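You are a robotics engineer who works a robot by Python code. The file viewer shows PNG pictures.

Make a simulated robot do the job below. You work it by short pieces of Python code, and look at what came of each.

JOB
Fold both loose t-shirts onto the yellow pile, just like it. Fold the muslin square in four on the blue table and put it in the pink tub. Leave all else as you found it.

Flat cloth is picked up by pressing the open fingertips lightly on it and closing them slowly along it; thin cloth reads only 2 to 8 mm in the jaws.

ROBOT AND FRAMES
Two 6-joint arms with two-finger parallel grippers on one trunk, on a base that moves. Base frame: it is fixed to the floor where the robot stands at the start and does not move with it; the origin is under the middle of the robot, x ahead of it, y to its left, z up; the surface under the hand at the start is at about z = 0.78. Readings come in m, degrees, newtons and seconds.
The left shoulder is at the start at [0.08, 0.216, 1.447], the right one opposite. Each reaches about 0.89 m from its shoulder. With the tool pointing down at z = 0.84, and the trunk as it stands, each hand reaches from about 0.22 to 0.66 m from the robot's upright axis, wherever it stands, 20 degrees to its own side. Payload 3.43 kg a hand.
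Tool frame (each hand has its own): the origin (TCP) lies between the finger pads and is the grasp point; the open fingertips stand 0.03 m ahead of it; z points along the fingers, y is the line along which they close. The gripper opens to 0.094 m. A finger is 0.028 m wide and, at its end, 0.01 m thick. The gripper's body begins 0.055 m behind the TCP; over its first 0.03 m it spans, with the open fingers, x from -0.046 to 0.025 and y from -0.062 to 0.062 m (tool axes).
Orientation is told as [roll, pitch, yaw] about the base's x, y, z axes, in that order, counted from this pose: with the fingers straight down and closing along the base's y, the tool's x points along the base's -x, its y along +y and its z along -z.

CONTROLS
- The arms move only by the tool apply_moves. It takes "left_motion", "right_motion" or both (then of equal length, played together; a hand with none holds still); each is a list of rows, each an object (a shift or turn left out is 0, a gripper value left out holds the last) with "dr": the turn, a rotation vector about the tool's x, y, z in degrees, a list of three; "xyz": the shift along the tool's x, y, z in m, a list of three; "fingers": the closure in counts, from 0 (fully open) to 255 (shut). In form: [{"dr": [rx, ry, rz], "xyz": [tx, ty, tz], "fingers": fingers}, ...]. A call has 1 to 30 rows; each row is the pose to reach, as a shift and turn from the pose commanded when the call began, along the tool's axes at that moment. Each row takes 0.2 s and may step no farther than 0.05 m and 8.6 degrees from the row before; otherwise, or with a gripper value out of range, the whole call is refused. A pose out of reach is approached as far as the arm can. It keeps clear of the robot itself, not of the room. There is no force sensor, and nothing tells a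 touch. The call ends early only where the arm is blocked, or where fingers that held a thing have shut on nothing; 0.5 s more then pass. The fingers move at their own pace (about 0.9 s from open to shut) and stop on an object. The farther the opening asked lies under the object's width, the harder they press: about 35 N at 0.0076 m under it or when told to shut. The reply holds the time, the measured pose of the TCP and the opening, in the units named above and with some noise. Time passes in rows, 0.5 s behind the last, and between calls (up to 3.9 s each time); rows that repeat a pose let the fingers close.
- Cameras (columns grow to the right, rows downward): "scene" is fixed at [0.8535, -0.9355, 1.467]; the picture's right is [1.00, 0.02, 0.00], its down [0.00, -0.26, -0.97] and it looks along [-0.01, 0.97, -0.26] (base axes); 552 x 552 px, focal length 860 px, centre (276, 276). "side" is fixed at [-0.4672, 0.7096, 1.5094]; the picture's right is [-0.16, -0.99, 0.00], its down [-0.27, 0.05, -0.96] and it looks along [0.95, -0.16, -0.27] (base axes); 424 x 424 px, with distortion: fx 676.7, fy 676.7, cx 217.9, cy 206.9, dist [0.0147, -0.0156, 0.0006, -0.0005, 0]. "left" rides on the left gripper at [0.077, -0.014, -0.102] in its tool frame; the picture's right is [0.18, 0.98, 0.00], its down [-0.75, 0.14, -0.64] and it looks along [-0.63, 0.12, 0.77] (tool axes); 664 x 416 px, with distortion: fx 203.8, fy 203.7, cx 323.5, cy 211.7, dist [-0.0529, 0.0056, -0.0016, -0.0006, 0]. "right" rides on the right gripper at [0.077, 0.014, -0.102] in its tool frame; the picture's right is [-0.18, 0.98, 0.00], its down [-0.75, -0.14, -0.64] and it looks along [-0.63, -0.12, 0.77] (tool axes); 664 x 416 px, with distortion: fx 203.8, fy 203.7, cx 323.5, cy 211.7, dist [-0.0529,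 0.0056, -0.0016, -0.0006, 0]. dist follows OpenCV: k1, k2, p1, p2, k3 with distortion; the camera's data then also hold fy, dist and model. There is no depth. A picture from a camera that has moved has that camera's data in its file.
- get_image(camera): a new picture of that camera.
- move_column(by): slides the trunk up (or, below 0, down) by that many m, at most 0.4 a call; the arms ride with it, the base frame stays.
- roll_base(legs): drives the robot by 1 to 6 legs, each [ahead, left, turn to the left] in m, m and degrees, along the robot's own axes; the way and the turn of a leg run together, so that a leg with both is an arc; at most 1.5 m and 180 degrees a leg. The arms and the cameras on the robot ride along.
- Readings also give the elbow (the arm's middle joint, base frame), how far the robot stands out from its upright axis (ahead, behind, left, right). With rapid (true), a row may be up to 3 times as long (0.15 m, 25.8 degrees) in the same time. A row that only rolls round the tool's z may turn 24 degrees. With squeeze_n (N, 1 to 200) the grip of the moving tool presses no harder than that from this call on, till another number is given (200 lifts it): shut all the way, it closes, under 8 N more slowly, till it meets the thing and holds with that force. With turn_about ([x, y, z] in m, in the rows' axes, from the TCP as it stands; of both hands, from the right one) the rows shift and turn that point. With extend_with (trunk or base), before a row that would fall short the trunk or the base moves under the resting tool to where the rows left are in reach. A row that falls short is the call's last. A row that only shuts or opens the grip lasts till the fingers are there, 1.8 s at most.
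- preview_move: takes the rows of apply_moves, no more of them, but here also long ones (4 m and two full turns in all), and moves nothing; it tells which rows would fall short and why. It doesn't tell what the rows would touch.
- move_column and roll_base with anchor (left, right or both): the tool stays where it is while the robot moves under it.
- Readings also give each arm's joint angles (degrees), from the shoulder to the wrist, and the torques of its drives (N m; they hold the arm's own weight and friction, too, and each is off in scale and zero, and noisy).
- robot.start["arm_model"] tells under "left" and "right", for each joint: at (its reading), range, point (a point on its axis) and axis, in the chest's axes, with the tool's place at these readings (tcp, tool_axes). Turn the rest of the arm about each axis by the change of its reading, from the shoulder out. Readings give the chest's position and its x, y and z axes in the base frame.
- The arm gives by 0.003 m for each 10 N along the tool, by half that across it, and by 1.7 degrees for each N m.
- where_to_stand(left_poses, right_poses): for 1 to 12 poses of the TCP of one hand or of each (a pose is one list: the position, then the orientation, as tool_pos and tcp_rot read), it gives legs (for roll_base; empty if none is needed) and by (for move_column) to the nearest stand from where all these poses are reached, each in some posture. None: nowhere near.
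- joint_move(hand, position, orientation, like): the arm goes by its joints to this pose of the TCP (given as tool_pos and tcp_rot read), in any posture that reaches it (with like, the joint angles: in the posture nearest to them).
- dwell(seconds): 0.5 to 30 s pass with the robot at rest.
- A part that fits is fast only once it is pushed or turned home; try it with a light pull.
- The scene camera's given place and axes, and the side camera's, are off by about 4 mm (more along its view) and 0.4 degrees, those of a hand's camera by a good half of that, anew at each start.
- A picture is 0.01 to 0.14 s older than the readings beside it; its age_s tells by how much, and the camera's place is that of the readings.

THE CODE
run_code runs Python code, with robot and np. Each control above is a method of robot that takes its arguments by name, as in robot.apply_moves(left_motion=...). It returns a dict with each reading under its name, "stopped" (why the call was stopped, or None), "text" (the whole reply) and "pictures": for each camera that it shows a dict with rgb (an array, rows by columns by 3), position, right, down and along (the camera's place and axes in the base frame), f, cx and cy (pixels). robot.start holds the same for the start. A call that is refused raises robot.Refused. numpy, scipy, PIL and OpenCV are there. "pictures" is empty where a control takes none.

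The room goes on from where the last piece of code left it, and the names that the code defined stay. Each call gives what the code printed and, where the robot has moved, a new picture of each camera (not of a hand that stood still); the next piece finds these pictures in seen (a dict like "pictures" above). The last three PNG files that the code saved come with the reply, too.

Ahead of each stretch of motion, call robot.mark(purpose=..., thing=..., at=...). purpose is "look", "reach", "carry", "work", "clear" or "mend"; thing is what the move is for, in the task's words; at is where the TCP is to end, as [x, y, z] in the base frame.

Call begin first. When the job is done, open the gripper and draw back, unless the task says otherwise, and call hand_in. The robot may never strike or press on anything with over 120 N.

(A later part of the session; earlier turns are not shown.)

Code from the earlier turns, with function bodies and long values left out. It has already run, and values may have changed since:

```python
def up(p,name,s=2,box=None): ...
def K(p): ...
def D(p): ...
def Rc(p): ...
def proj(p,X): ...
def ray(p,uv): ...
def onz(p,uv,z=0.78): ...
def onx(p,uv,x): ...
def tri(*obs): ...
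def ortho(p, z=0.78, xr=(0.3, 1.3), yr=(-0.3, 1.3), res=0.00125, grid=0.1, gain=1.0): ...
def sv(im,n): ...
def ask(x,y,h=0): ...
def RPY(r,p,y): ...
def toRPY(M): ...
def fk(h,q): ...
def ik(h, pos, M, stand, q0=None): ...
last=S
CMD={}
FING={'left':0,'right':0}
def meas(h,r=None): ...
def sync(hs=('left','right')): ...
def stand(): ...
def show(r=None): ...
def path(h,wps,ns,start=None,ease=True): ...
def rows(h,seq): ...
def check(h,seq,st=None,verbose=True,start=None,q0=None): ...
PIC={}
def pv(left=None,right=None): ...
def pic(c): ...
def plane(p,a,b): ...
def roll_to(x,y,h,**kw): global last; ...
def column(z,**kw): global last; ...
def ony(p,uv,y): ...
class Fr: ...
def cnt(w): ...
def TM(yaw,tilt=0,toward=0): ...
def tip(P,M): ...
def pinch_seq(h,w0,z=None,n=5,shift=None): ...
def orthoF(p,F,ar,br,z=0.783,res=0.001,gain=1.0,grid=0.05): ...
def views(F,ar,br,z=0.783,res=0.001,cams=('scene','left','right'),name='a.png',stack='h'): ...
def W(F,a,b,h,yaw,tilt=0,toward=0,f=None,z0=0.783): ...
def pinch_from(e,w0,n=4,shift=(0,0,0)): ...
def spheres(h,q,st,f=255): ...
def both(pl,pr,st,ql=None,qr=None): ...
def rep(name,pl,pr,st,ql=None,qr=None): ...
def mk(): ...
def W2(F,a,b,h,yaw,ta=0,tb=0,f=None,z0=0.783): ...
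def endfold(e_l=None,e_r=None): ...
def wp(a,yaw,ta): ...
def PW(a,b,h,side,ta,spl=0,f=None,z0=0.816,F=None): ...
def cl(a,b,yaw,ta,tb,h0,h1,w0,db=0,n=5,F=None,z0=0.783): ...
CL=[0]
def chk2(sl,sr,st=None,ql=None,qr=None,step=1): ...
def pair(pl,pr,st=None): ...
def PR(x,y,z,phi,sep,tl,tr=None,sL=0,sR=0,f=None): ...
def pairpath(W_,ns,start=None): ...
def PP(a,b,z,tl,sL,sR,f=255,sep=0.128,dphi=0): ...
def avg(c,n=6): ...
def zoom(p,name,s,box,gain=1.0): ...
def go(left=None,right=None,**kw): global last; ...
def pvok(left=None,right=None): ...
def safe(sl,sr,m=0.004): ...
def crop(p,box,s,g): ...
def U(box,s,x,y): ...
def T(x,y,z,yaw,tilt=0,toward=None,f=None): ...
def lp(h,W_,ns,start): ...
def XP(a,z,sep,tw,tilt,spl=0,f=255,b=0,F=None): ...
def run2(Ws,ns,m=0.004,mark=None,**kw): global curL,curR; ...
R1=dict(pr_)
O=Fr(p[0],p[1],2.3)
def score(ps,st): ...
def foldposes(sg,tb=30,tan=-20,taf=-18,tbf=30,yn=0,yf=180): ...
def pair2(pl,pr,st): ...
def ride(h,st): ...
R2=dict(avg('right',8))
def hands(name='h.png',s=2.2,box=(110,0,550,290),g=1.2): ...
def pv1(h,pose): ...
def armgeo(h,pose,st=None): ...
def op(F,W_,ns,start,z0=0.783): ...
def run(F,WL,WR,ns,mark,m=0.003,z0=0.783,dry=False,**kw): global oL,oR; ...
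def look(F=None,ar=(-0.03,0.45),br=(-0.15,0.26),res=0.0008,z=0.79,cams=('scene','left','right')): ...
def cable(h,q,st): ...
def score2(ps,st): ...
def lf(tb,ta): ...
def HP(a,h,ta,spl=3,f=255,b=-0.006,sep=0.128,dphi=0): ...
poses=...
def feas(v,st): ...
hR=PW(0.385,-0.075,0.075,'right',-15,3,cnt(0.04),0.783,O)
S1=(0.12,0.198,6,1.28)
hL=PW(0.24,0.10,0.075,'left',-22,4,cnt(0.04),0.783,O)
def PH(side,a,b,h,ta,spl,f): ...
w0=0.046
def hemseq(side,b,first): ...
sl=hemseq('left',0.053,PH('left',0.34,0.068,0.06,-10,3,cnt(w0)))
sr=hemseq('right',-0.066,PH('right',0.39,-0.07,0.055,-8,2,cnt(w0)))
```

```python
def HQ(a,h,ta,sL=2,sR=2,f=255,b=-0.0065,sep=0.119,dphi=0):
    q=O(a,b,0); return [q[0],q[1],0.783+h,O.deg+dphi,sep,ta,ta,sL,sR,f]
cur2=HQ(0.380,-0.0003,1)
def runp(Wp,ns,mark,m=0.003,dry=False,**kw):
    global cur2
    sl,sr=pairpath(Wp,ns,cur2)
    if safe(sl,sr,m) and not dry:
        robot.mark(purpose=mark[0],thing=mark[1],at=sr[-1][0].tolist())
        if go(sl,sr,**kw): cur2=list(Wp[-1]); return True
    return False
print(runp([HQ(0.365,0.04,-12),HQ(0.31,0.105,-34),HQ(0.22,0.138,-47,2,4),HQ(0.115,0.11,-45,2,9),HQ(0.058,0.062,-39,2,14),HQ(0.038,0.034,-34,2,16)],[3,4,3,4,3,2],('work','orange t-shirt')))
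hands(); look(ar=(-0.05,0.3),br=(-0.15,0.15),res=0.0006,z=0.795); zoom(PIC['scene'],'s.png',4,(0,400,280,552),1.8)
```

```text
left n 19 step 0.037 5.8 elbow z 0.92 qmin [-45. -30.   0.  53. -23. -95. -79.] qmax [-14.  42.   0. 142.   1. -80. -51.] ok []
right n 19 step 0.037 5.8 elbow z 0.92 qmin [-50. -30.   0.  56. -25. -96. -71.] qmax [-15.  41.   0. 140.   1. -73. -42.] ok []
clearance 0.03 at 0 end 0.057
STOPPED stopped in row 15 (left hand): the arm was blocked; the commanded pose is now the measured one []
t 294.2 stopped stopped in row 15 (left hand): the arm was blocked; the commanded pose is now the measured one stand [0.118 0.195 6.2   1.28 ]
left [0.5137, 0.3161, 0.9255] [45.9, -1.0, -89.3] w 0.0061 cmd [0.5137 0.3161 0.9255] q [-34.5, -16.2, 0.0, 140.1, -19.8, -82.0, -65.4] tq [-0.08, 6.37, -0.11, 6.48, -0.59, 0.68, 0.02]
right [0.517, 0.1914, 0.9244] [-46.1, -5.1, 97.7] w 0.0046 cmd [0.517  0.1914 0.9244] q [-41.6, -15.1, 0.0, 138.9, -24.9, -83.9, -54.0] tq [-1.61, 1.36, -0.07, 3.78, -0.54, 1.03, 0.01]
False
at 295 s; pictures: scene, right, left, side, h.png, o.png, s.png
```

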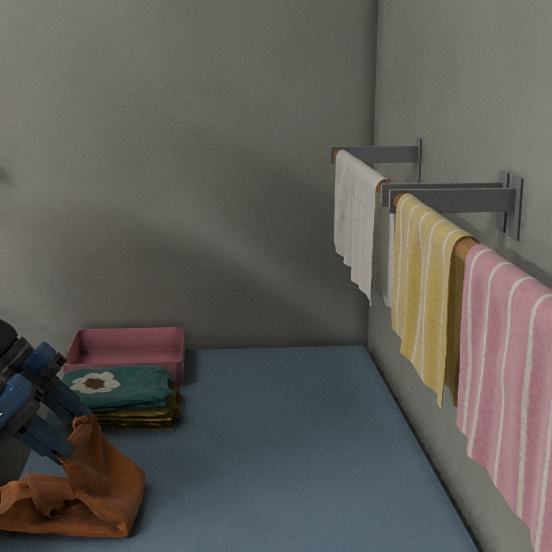

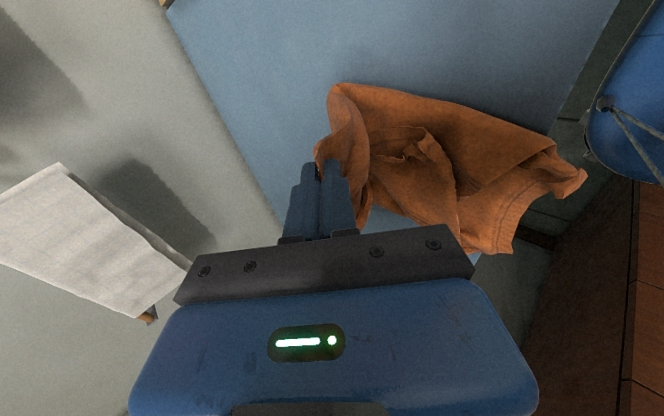

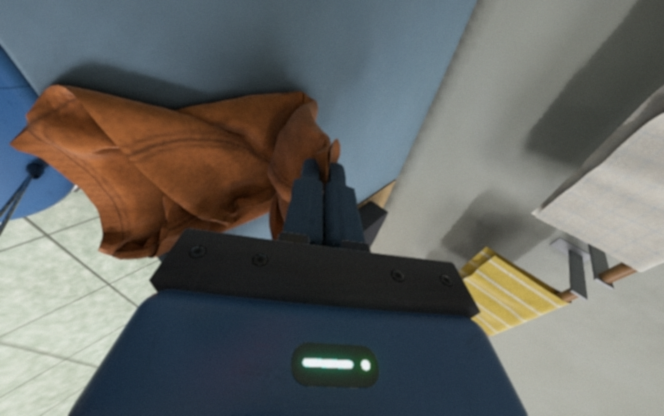

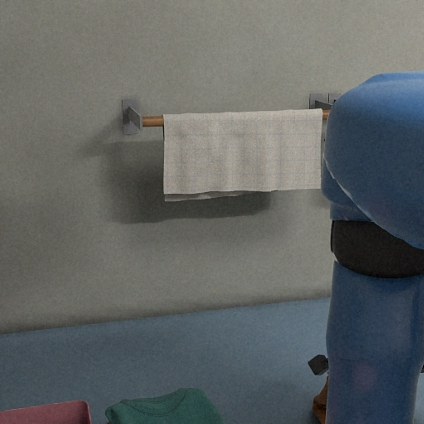

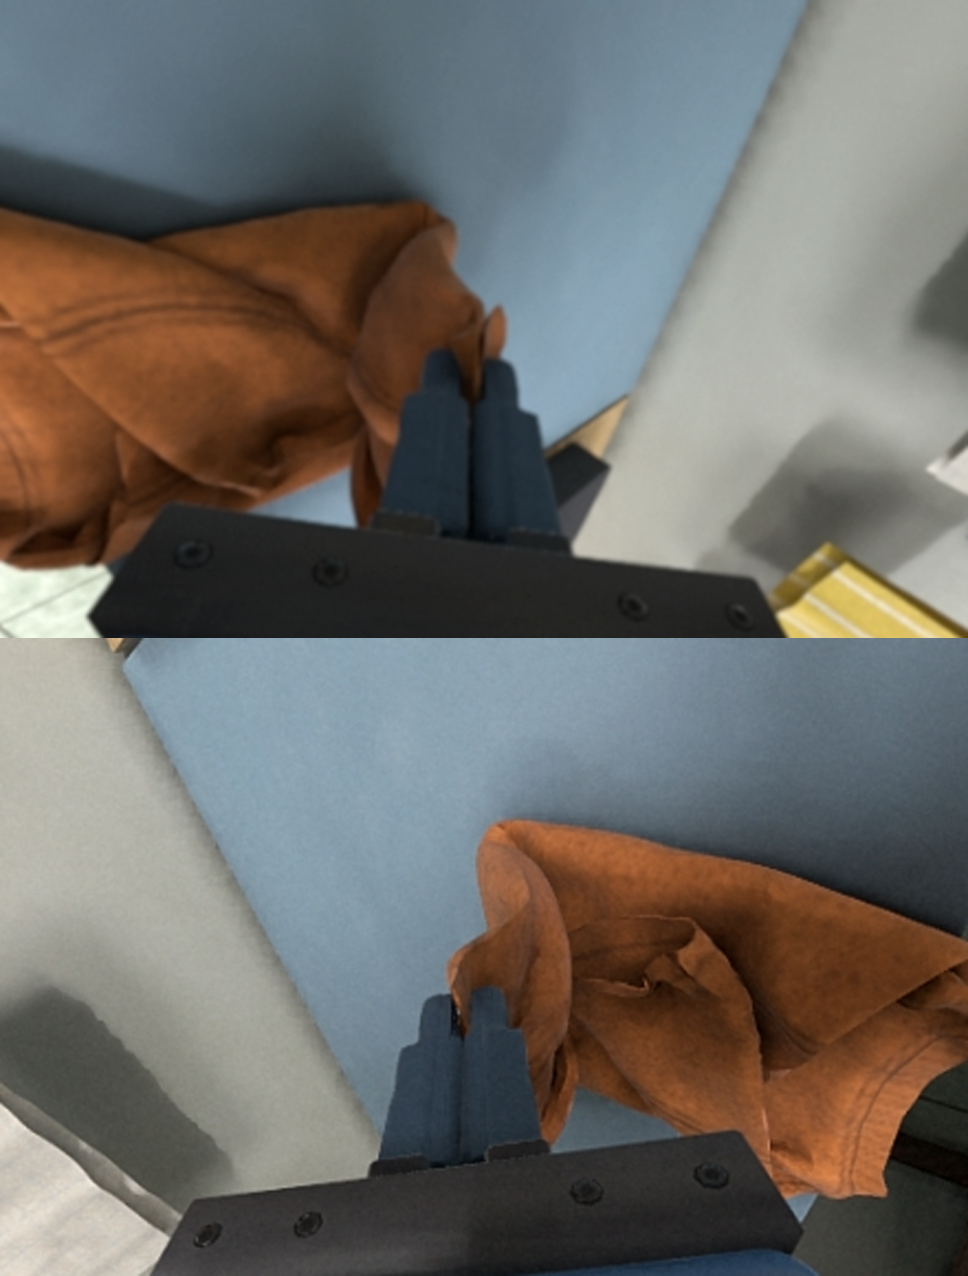

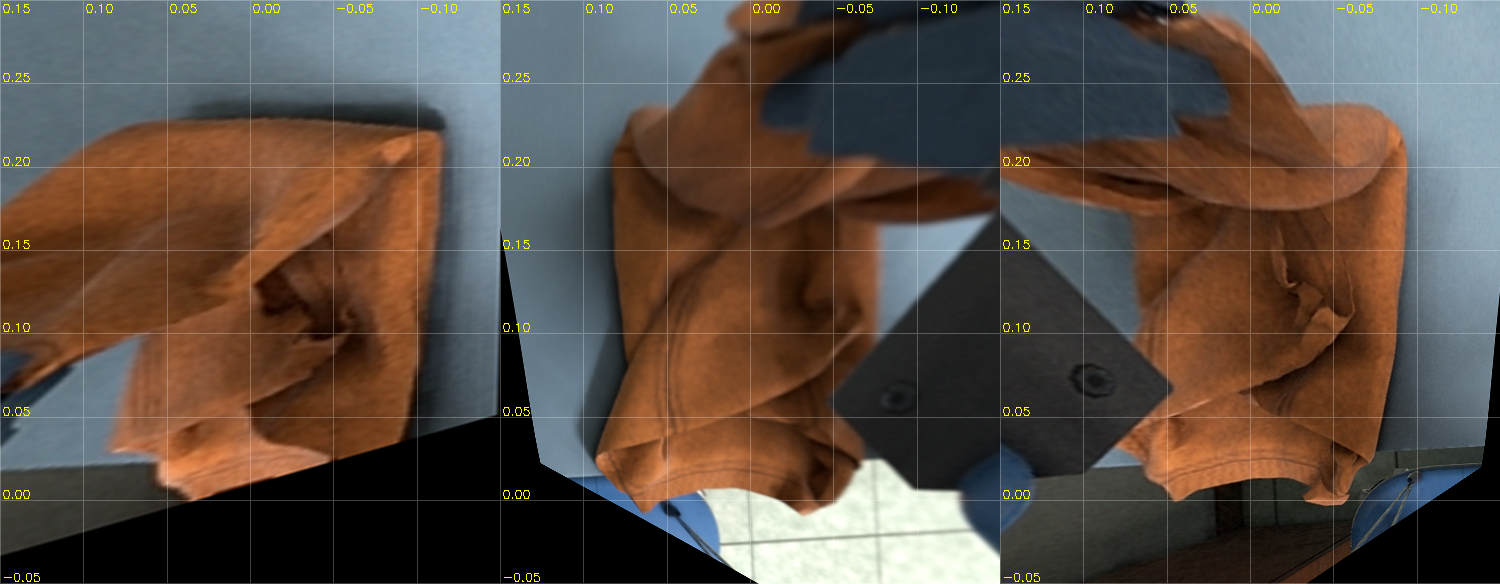

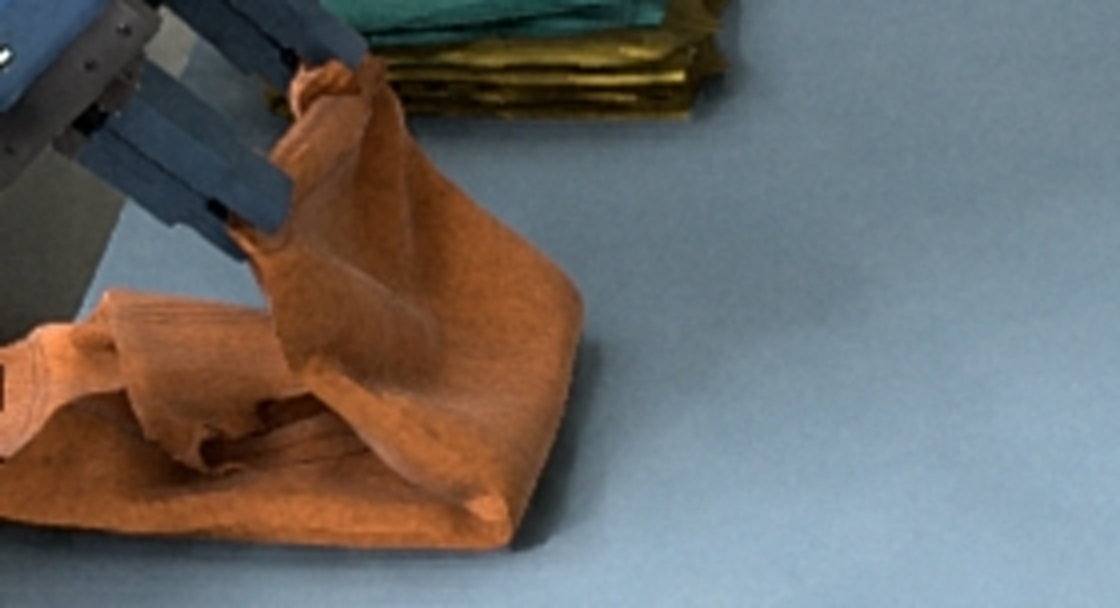

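```python
print(last['text'])
sl,sr=pairpath([HQ(0.365,0.04,-12),HQ(0.31,0.105,-34),HQ(0.22,0.138,-47,2,4),HQ(0.115,0.11,-45,2,9),HQ(0.058,0.062,-39,2,14),HQ(0.038,0.034,-34,2,16)],[3,4,3,4,3,2],HQ(0.380,-0.0003,1))
q=last['left_joint angles']
for i in range(11,19):
    q,ep,ea,e=ik('left',sl[i][0],sl[i][1],stand(),q); print(i+1,q.round(0),e.round(3))
zoom(PIC['right'],'r.png',3,(400,100,664,416),2.2)
```

```text
clock: 294.2
left_tool_pos: [0.5137, 0.3161, 0.9255]
left_tcp_rot: [45.9, -1.0, -89.3]
left_gripper_width: 0.0061
left_joint angles: [-34.5, -16.2, 0.0, 140.1, -19.8, -82.0, -65.4]
left_joint torques: [-0.08, 6.37, -0.11, 6.48, -0.59, 0.68, 0.02]
left_elbow: [0.116, 0.452, 0.922]
right_tool_pos: [0.517, 0.1914, 0.9244]
right_tcp_rot: [-46.1, -5.1, 97.7]
right_gripper_width: 0.0046
right_joint angles: [-41.6, -15.1, 0.0, 138.9, -24.9, -83.9, -54.0]
right_joint torques: [-1.61, 1.36, -0.07, 3.78, -0.54, 1.03, 0.01]
right_elbow: [0.181, -0.051, 0.921]
left joints allow a turn about the tool's z of: [100.0, -230.0]
right joints allow a turn about the tool's z of: [220.0, -110.0]
trunk travel left (down, up): [-0.611, 0.229]
robot x, y, heading: [0.1176, 0.1948, 6.2]
stands out: [0.44, 0.39, 0.34, 0.34]
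chest position: [0.118, 0.1971, 1.2801]
chest axes: [[0.994, 0.1091, 0.0001], [-0.1091, 0.994, 0.0009], [0.0001, -0.0009, 1.0]]
stopped in row 15 (left hand): the arm was blocked; the commanded pose is now the measured one
12 [-31. -12.   0. 138. -17. -82. -68.] [0.136 0.435 0.918]
13 [-34. -17.   0. 140. -19. -81. -65.] [0.112 0.45  0.923]
14 [-37. -21.   0. 141. -21. -81. -62.] [0.093 0.465 0.928]
15 [-40. -24.   0. 142. -22. -80. -59.] [0.078 0.481 0.934]
16 [-42. -27.   0. 141. -23. -80. -55.] [0.068 0.495 0.94 ]
17 [-44. -29.   0. 140. -23. -80. -53.] [0.062 0.505 0.945]
18 [-45. -30.   0. 139. -22. -80. -52.] [0.059 0.51  0.947]
19 [-45. -30.   0. 138. -20. -81. -51.] [0.057 0.511 0.948]
at 295 s; pictures: r.png
```

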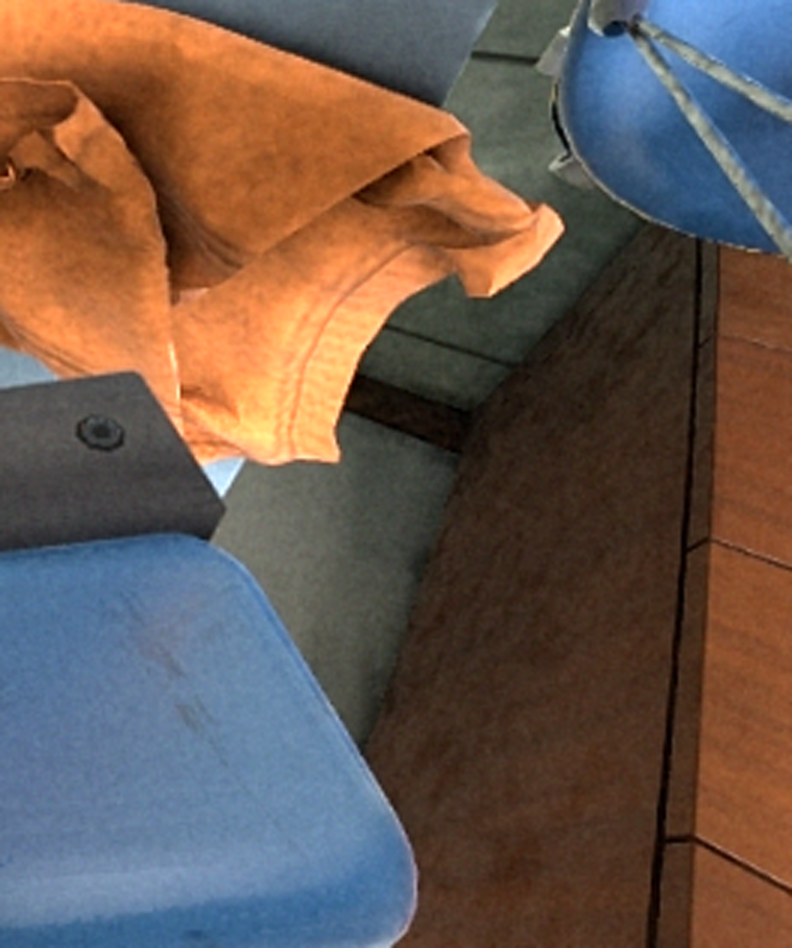

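```python
def room(h,seq,st=None):
    """least gap between the arm and the chest of drawers / the table tops"""
    st=st or stand(); q=last[h+'_joint angles']; g=9
    for p,M,f in seq:
        q=ik(h,p,M,st,q)[0]; C,r=spheres(h,q,st)
        d=np.linalg.norm(np.maximum(np.c_[C[:,0]-0.16,0.49-C[:,1],C[:,2]-0.94],0),axis=1)-r; g=min(g,d.min(),(C[:17,2]-r[:17]-0.86).min()+0.03)
    return g
def safe(sl,sr,m=0.004):
    ok=True
    if sl: ok&=check('left',sl)
    if sr: ok&=check('right',sr)
    n=len(sl or sr); chk2(sl or [CMD['left']+(FING['left'],)]*n,sr or [CMD['right']+(FING['right'],)]*n)
    g=min(room(h,s) for h,s in(('left',sl),('right',sr)) if s); print('room %.3f'%g)
    return ok and CL[0]>=m and g>0.02 and pvok(sl,sr)
for z in(1.32,1.38,1.46):
    st=tuple(stand()[:3])+(z,); a_=ik('left',*CMD['left'],st,last['left_joint angles']); print(z,a_[0].round(0),a_[3].round(3),room('left',sl[13:],st))
robot.mark(purpose='mend',thing='orange t-shirt',at=CMD['right'][0].tolist())
r=column(1.46,anchor='both'); print(r['stopped'])
for h in('left','right'):
    p,M=CMD[h]; t=p+0.03*M[:,2]; print(h,O.inv(t),t[2]-0.783)
```

```text
1.32 [-34. -19.   0. 135. -20. -74. -63.] [0.098 0.457 0.966] -0.02333582400339492
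1.38 [-34. -22.   0. 125. -22. -63. -58.] [0.085 0.464 1.03 ] 0.030667085263300066
1.46 [-34. -22.   0. 111. -26. -50. -52.] [0.086 0.464 1.11 ] 0.07792892694260162
t 296.2 stopped the arm was blocked; the commanded pose is now the measured one stand [0.118 0.195 6.1   1.294]
left [0.5153, 0.3138, 0.9264] [45.9, -1.0, -89.3] w 0.0061 cmd [0.5153 0.3138 0.9264] q [-34.6, -17.1, 0.0, 138.2, -20.0, -79.5, -64.4] tq [-0.31, 1.93, -0.08, 6.56, -0.53, 0.56, -0.04]
right [0.5174, 0.1905, 0.9232] [-46.1, -5.2, 97.6] w 0.0046 cmd [0.5174 0.1905 0.9232] q [-41.7, -16.3, 0.0, 136.9, -25.1, -81.1, -52.6] tq [-1.01, 1.54, -0.5, 4.07, -0.49, 1.04, -0.08]
the arm was blocked; the commanded pose is now the measured one
left [[0.1413 0.0505]] 0.12252579582892009
right [[ 0.1383 -0.068 ]] 0.11948355811744982
at 297 s; pictures: scene, side
```

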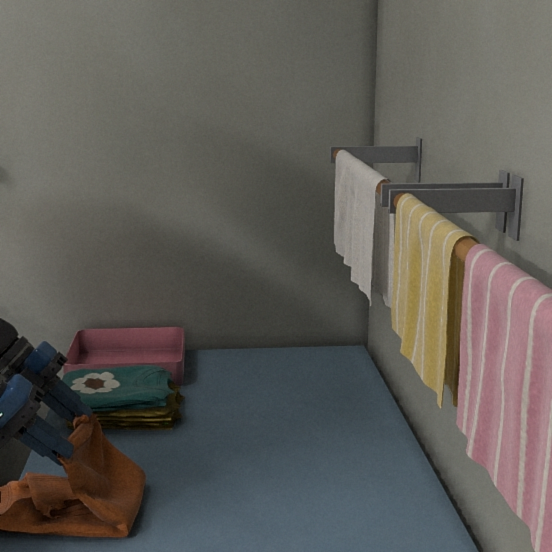

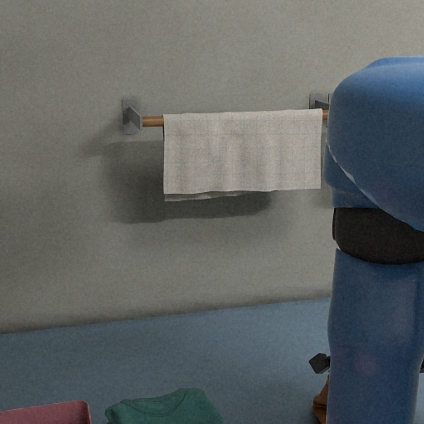

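```python
print(last['text'])
zoom(R1,'r1.png',4,(440,130,664,416),2.0); zoom(R2,'r2.png',4,(390,170,664,416),2.0)
s0=np.array(stand())
for tgt in((0.118,0.13,6),(0.08,0.14,6),(0.06,0.14,10),(0.07,0.13,14)):
    q=last['left_joint angles']; out=[]
    for k in(0,0.1,0.3,0.6,1):
        st=tuple(s0[:3]+(np.array(tgt)-s0[:3])*k)+(s0[3],); a_=ik('left',*CMD['left'],st,q); out.append(a_[3][:2].round(3))
    a_,b_,d=both(sl[-1],sr[-1],st,q,last['right_joint angles'])
    print(tgt,*out,'| end elbow',a_[3].round(3),'cable %.3f %.3f'%(cable('left',a_[0],st),cable('right',b_[0],st)),'err %.3f %.3f'%(a_[1],b_[1]))
```

```text
clock: 296.2
left_tool_pos: [0.5153, 0.3138, 0.9264]
left_tcp_rot: [45.9, -1.0, -89.3]
left_gripper_width: 0.0061
left_joint angles: [-34.6, -17.1, 0.0, 138.2, -20.0, -79.5, -64.4]
left_joint torques: [-0.31, 1.93, -0.08, 6.56, -0.53, 0.56, -0.04]
left_elbow: [0.112, 0.455, 0.936]
right_tool_pos: [0.5174, 0.1905, 0.9232]
right_tcp_rot: [-46.1, -5.2, 97.6]
right_gripper_width: 0.0046
right_joint angles: [-41.7, -16.3, 0.0, 136.9, -25.1, -81.1, -52.6]
right_joint torques: [-1.01, 1.54, -0.5, 4.07, -0.49, 1.04, -0.08]
right_elbow: [0.177, -0.057, 0.935]
trunk travel left (down, up): [-0.625, 0.215]
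robot x, y, heading: [0.1178, 0.1946, 6.1]
stands out: [0.44, 0.39, 0.34, 0.34]
chest position: [0.1184, 0.1952, 1.2935]
chest axes: [[0.9941, 0.1086, 0.0], [-0.1086, 0.9941, 0.0024], [0.0003, -0.0024, 1.0]]
stopped: the arm was blocked; the commanded pose is now the measured one
(0.118, 0.13, 6) [0.111 0.451] [0.107 0.444] [0.1  0.43] [0.09  0.406] [0.08  0.371] | end elbow [-0.003  0.405  0.98 ] cable 0.098 0.011 err 0.000 0.000
(0.08, 0.14, 6) [0.111 0.451] [0.107 0.443] [0.1   0.427] [0.092 0.404] [0.085 0.373] | end elbow [-0.001  0.402  0.959] cable 0.099 0.036 err 0.000 0.000
(0.06, 0.14, 10) [0.111 0.451] [0.107 0.441] [0.1   0.423] [0.092 0.398] [0.086 0.369] | end elbow [-0.001  0.392  0.945] cable 0.095 0.052 err 0.000 0.000
(0.07, 0.13, 14) [0.111 0.451] [0.106 0.441] [0.099 0.421] [0.09  0.393] [0.084 0.36 ] | end elbow [-0.004  0.379  0.944] cable 0.091 0.049 err 0.000 0.000
at 297 s; pictures: r1.png, r2.png
```

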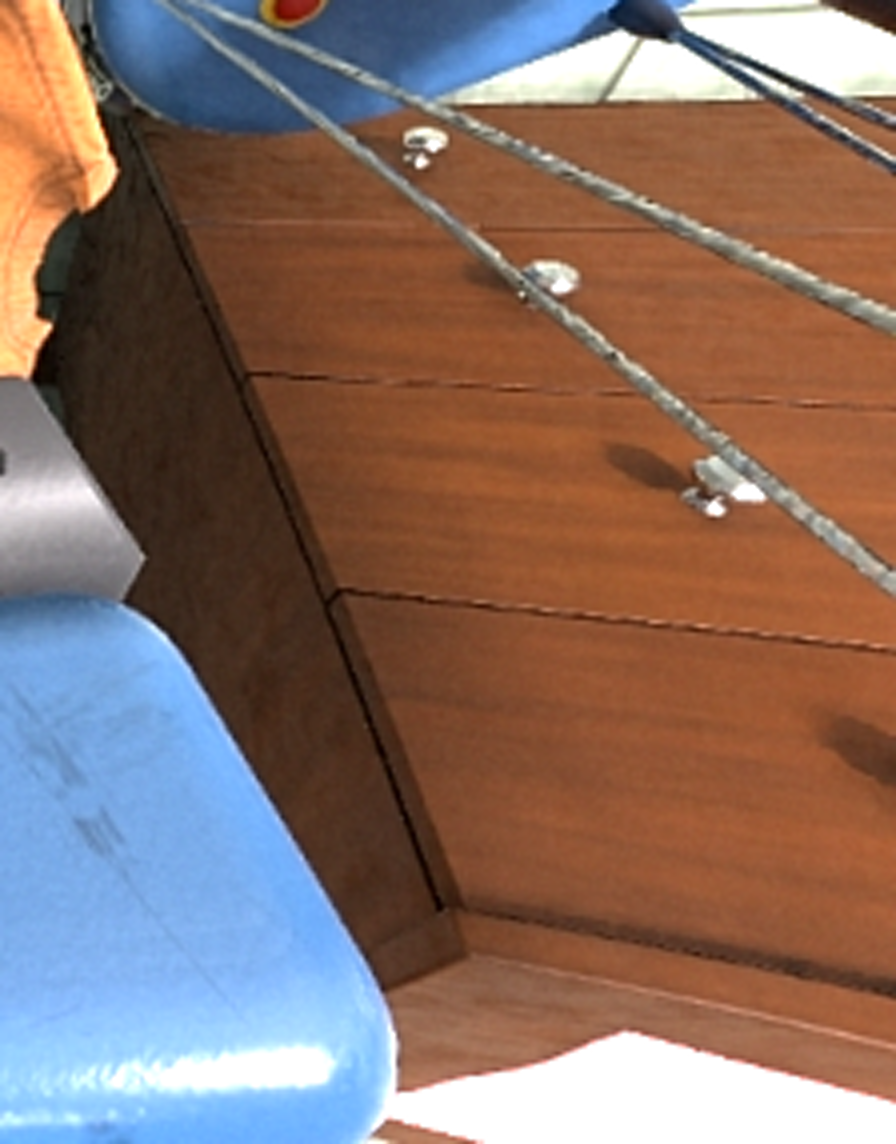

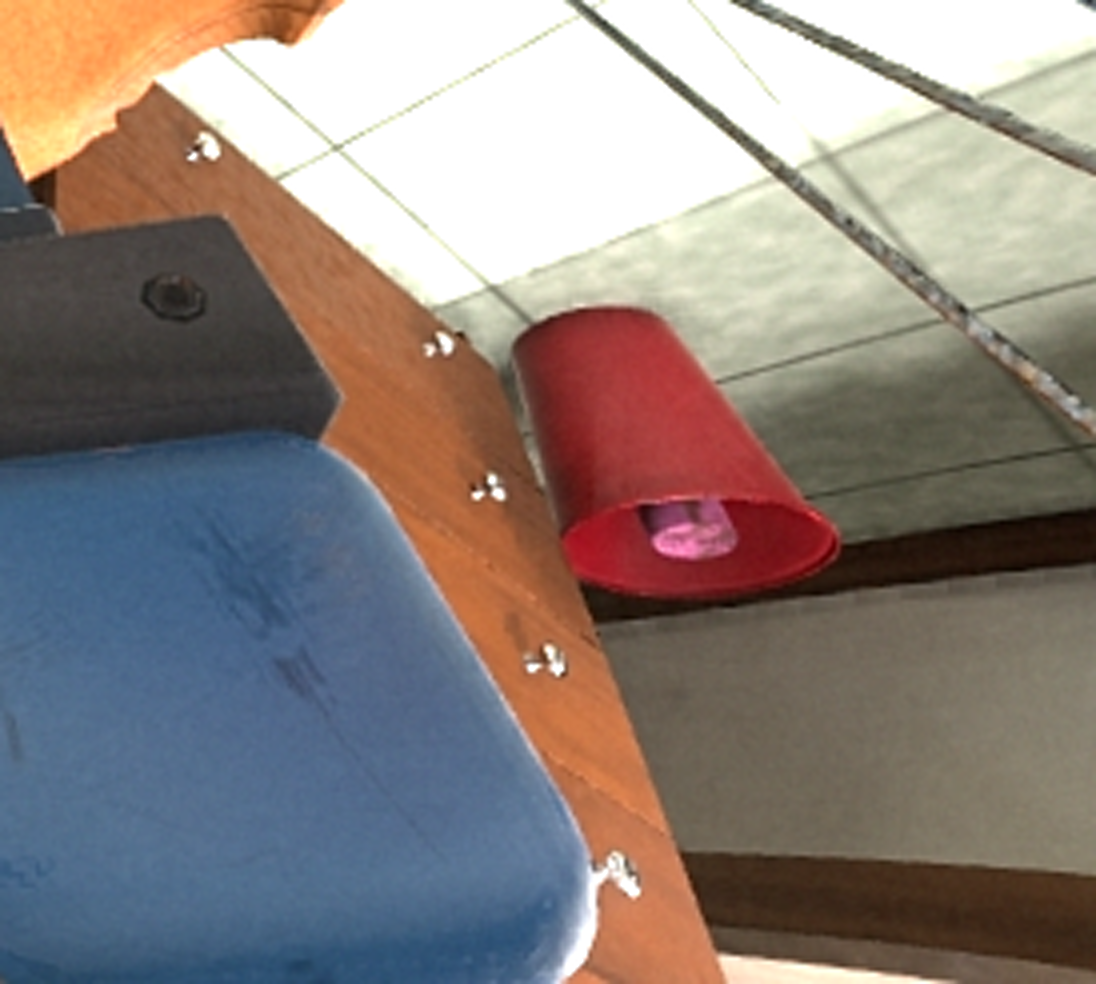

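```python
robot.mark(purpose='mend',thing='orange t-shirt',at=CMD['right'][0].tolist())
r=roll_to(0.08,0.135,9,anchor='both'); print(r['stopped'],r['left_elbow'],r['chest axes'])
for h in('left','right'):
    p,M=CMD[h]; t=p+0.03*M[:,2]; print(h,O.inv(t),t[2]-0.783)
hands(); zoom(avg('scene',3),'s.png',4,(0,400,280,552),1.8)
```

```text
t 298.8 stopped None stand [0.084 0.138 9.2   1.293]
left [0.5154, 0.3159, 0.9265] [45.9, -1.4, -89.3] w 0.0061 cmd [0.5154 0.3159 0.9265] q [-20.1, -12.5, 0.0, 134.6, -7.6, -76.8, -79.2] tq [0.36, 4.14, -0.09, 6.18, -0.24, 0.69, 0.01]
right [0.5176, 0.1931, 0.923] [-46.0, -5.0, 97.7] w 0.0046 cmd [0.5176 0.1931 0.923 ] q [-42.1, -6.5, 0.0, 128.3, -27.1, -83.4, -50.7] tq [-1.19, 3.36, -0.17, 4.39, -0.54, 0.94, 0.05]
None [0.084, 0.372, 0.932] [[0.9874, 0.1584, -0.0008], [-0.1584, 0.9874, -0.0004], [0.0007, 0.0005, 1.0]]
left [[0.1415 0.0524]] 0.12262884821466613
right [[ 0.1386 -0.0654]] 0.11923955043091083
at 299 s; pictures: scene, side, h.png, s.png
```

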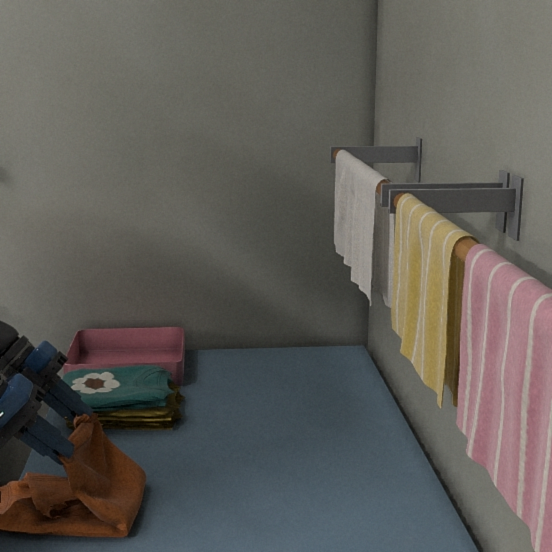

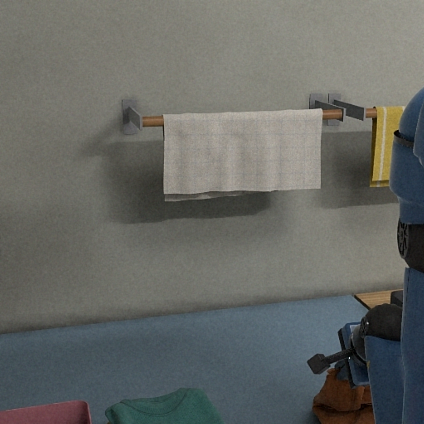

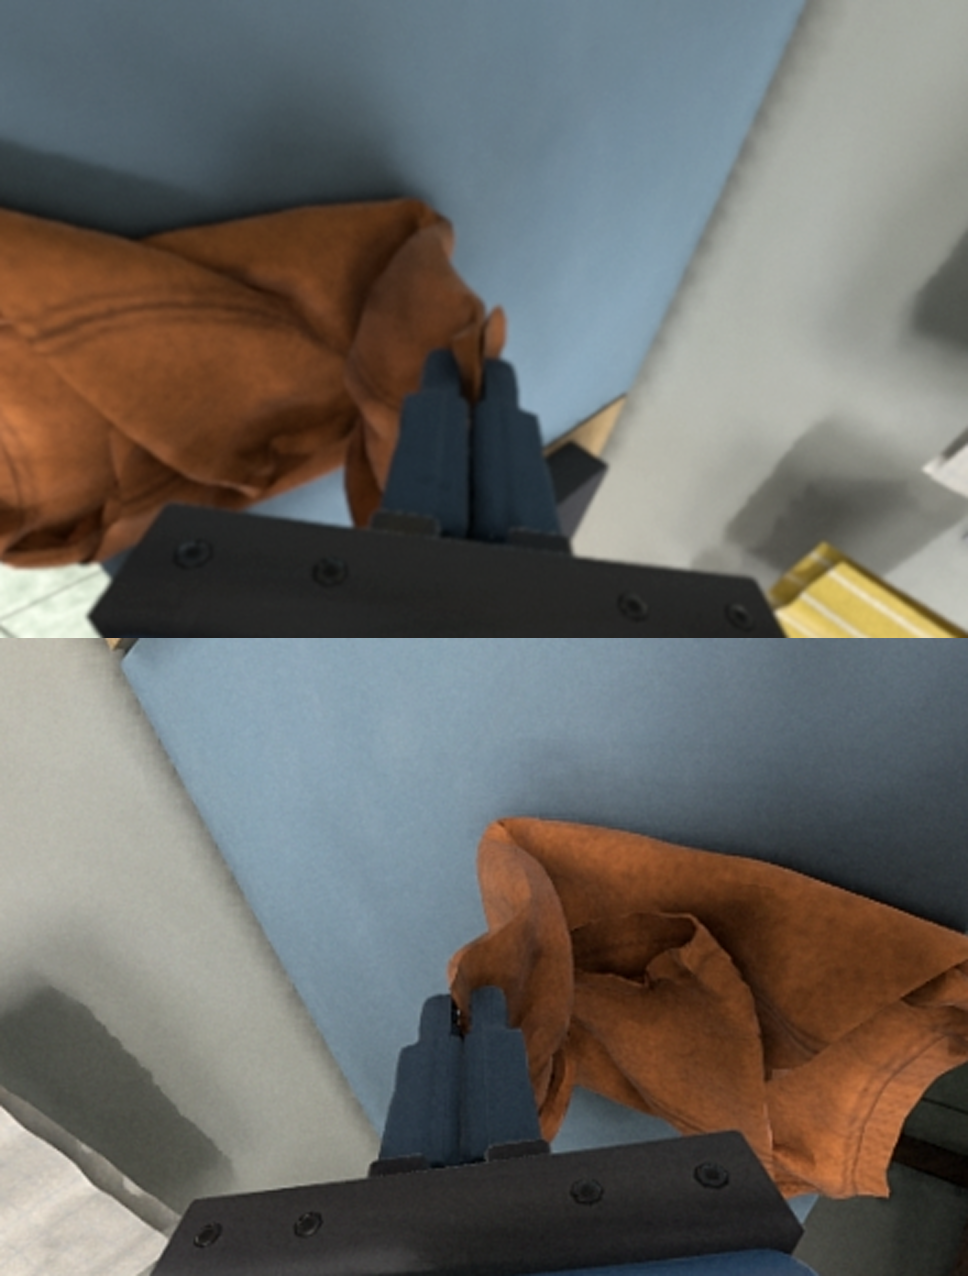

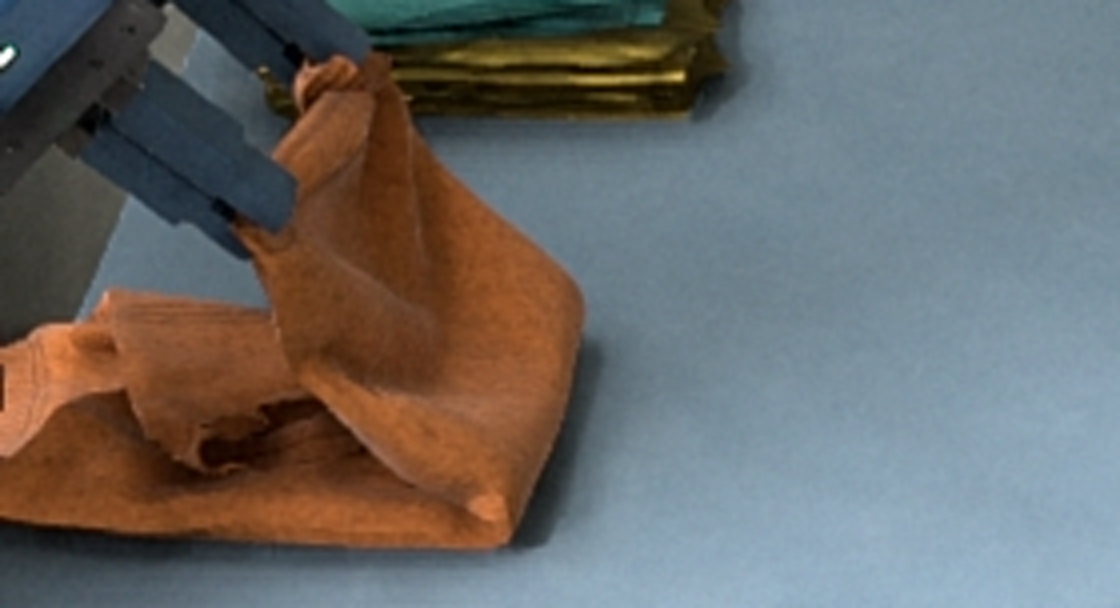

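```python
cur2=HQ(0.140,0.121,-46,2,7)
print(runp([HQ(0.10,0.098,-44,2,10),HQ(0.058,0.062,-40,2,14),HQ(0.036,0.036,-36,2,16)],[2,2,2],('work','orange t-shirt')))
print(last['left_elbow'])
hands(); look(ar=(-0.05,0.3),br=(-0.15,0.15),res=0.0006,z=0.795); zoom(PIC['scene'],'s.png',4,(0,400,280,552),1.8)
```

```text
left n 6 step 0.028 2.2 elbow z 0.94 qmin [-26. -29.   0. 135. -10. -75. -78.] qmax [-21. -17.   0. 137.  -8. -70. -72.] ok []
right n 6 step 0.028 2.9 elbow z 0.93 qmin [-50. -22.   0. 129. -28. -83. -48.] qmax [-45.  -9.   0. 131. -20. -74. -38.] ok []
clearance 0.042 at 0 end 0.057
room 0.028
t 300.3 stopped None stand [0.084 0.138 9.2   1.293]
left [0.4128, 0.3113, 0.8439] [36.1, -1.7, -89.0] w 0.0061 cmd [0.4138 0.3123 0.8433] q [-25.8, -28.7, 0.0, 134.7, -9.5, -71.1, -71.6] tq [0.37, -0.41, -0.09, 6.31, -0.33, 0.37, -0.03]
right [0.4193, 0.1838, 0.8426] [-37.1, -13.1, 102.0] w 0.0046 cmd [0.4197 0.1842 0.8423] q [-49.5, -21.6, 0.0, 128.9, -19.2, -73.1, -39.1] tq [-0.01, 1.12, 0.44, 4.58, -0.23, 0.79, -0.09]
True
[-0.01, 0.404, 0.958]
at 301 s; pictures: scene, right, left, side, h.png, o.png, s.png
```

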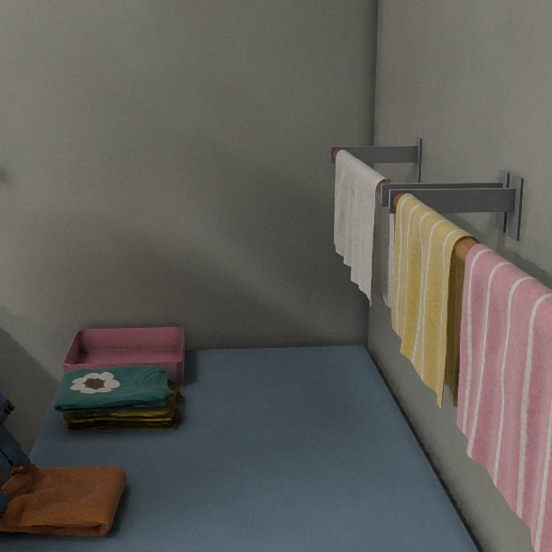

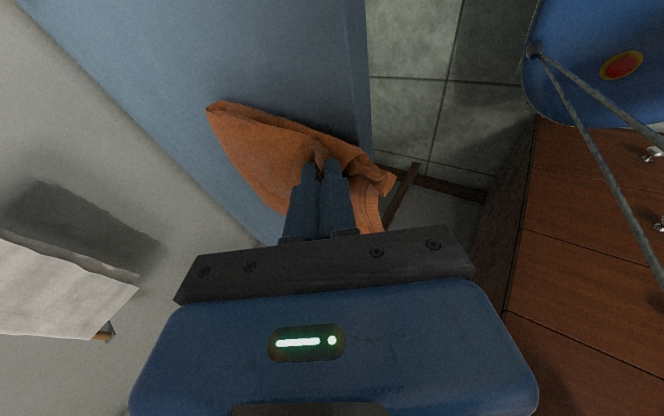

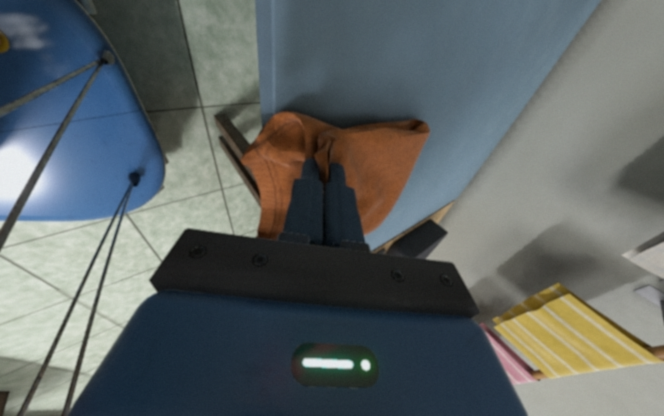

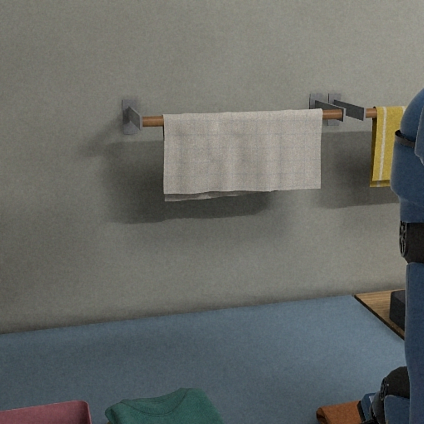

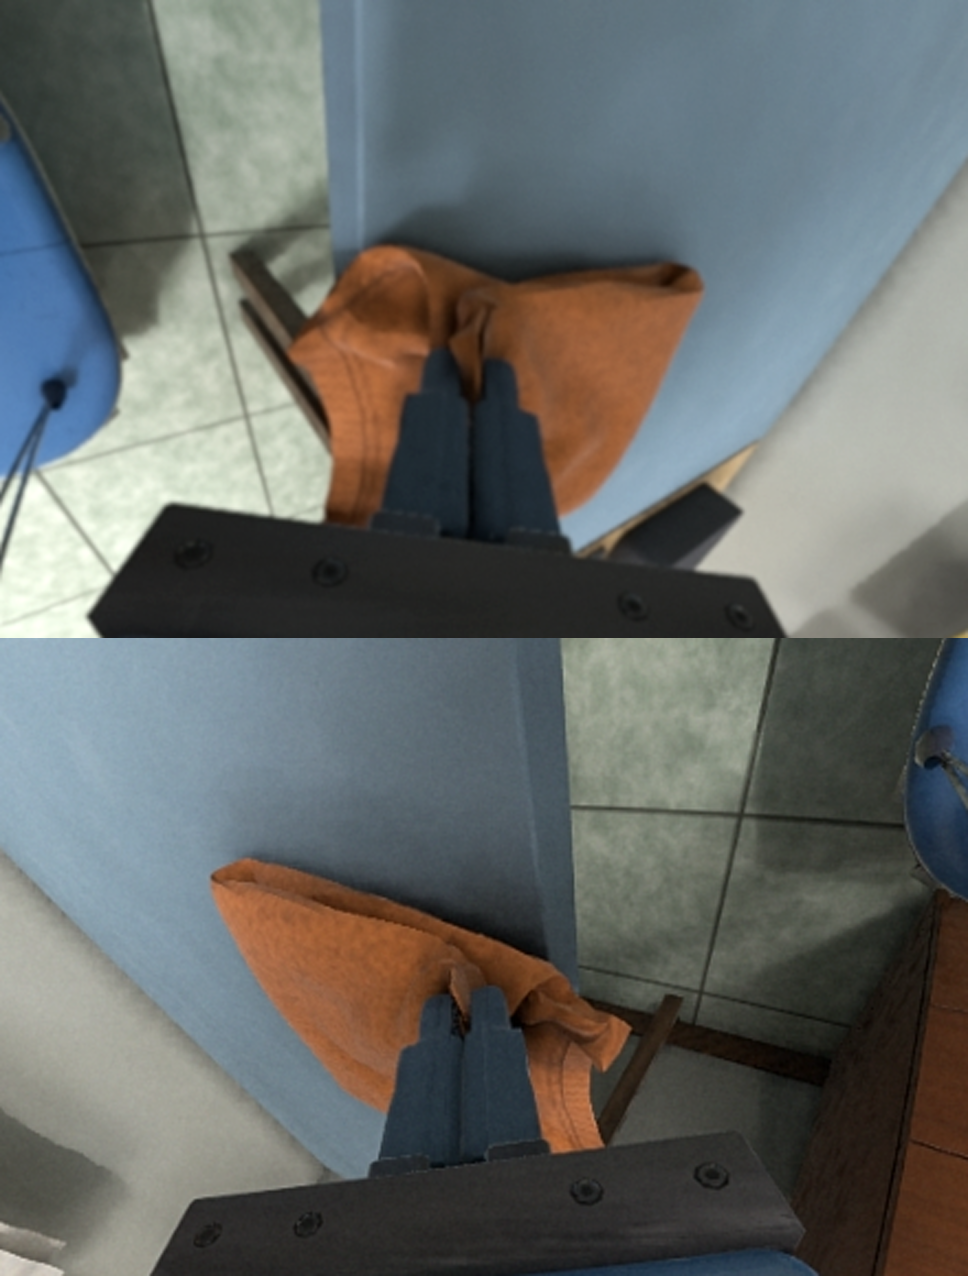

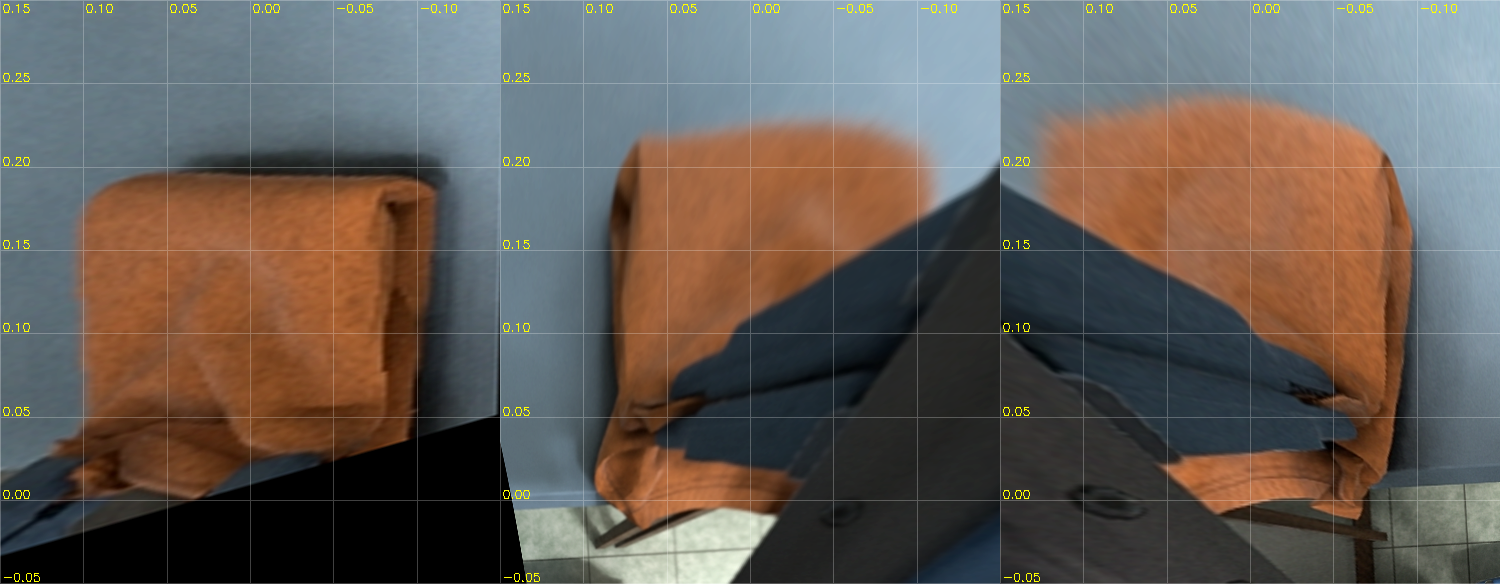

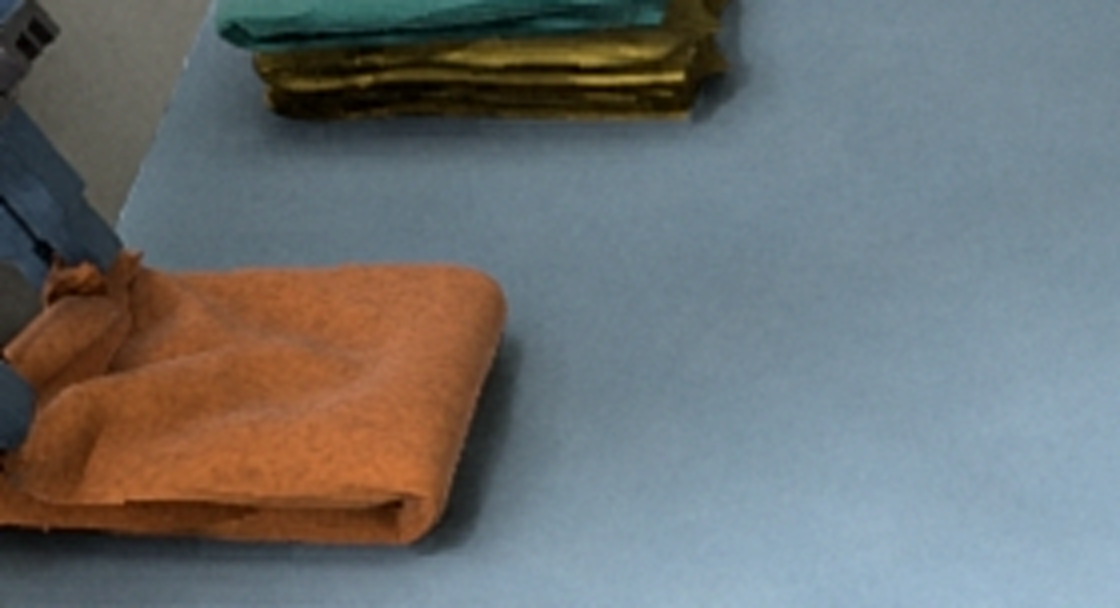

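```python
for z in(1.33,1.36,1.39,1.42):
    st=tuple(stand()[:3])+(z,); print(z,feas(HQ(0.19,0.003,20,sep=0.124),st),feas(HQ(0.19,0.003,14,sep=0.124),st),feas(HQ(0.195,0.05,10,sep=0.124),st),feas(HQ(0.16,0.08,5,sep=0.124),st))
f1=cnt(0.018)
ok=runp([HQ(0.035,0.031,-36,2,16),HQ(0.035,0.034,-36,2,16,f1),HQ(0.002,0.039,-29,2,15,f1),HQ(0.004,0.06,-22,2,12,f1)],[1,1,3,2],('clear','orange t-shirt'))
print(ok,last['left_elbow'])
hands(); look(ar=(-0.05,0.3),br=(-0.15,0.15),res=0.0006,z=0.80); zoom(PIC['scene'],'s.png',4,(0,400,280,552),1.8)
```

```text
1.33 ok  35/105 ok  35/103 e03 35/101 e27 35/ 95
1.36 ok  35/105 ok  35/103 ok  35/101 e03 35/ 95
1.39 ok  35/105 ok  35/103 ok  35/101 ok  35/ 95
1.42 ok  35/105 ok  35/103 ok  35/101 ok  35/ 95
left n 7 step 0.015 3.8 elbow z 0.95 qmin [-27. -31.   0. 134. -10. -96. -75.] qmax [-24. -23.   0. 141.  -4. -70. -71.] ok []
right n 7 step 0.015 4.2 elbow z 0.93 qmin [-54. -22.   0. 128. -20. -96. -39.] qmax [-50. -15.   0. 134. -11. -73. -35.] ok []
clearance 0.049 at 6 end 0.049
room 0.023
t 303.1 stopped None stand [0.084 0.138 9.2   1.293]
left [0.3885, 0.3107, 0.8708] [22.2, -1.9, -88.6] w 0.0181 cmd [0.3883 0.3113 0.8708] q [-23.9, -22.8, 0.0, 140.7, -4.4, -96.0, -74.7] tq [0.84, 1.09, -0.07, 5.81, 0.02, 0.3, -0.08]
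right [0.3934, 0.1846, 0.8706] [-22.4, -11.4, 96.9] w 0.0184 cmd [0.3936 0.1851 0.8702] q [-48.6, -15.1, 0.0, 134.3, -10.4, -96.2, -40.2] tq [-1.06, 1.16, 0.08, 4.02, -0.24, 0.85, 0.02]
True [0.022, 0.391, 0.945]
at 303 s; pictures: scene, right, left, side, h.png, o.png, s.png
```

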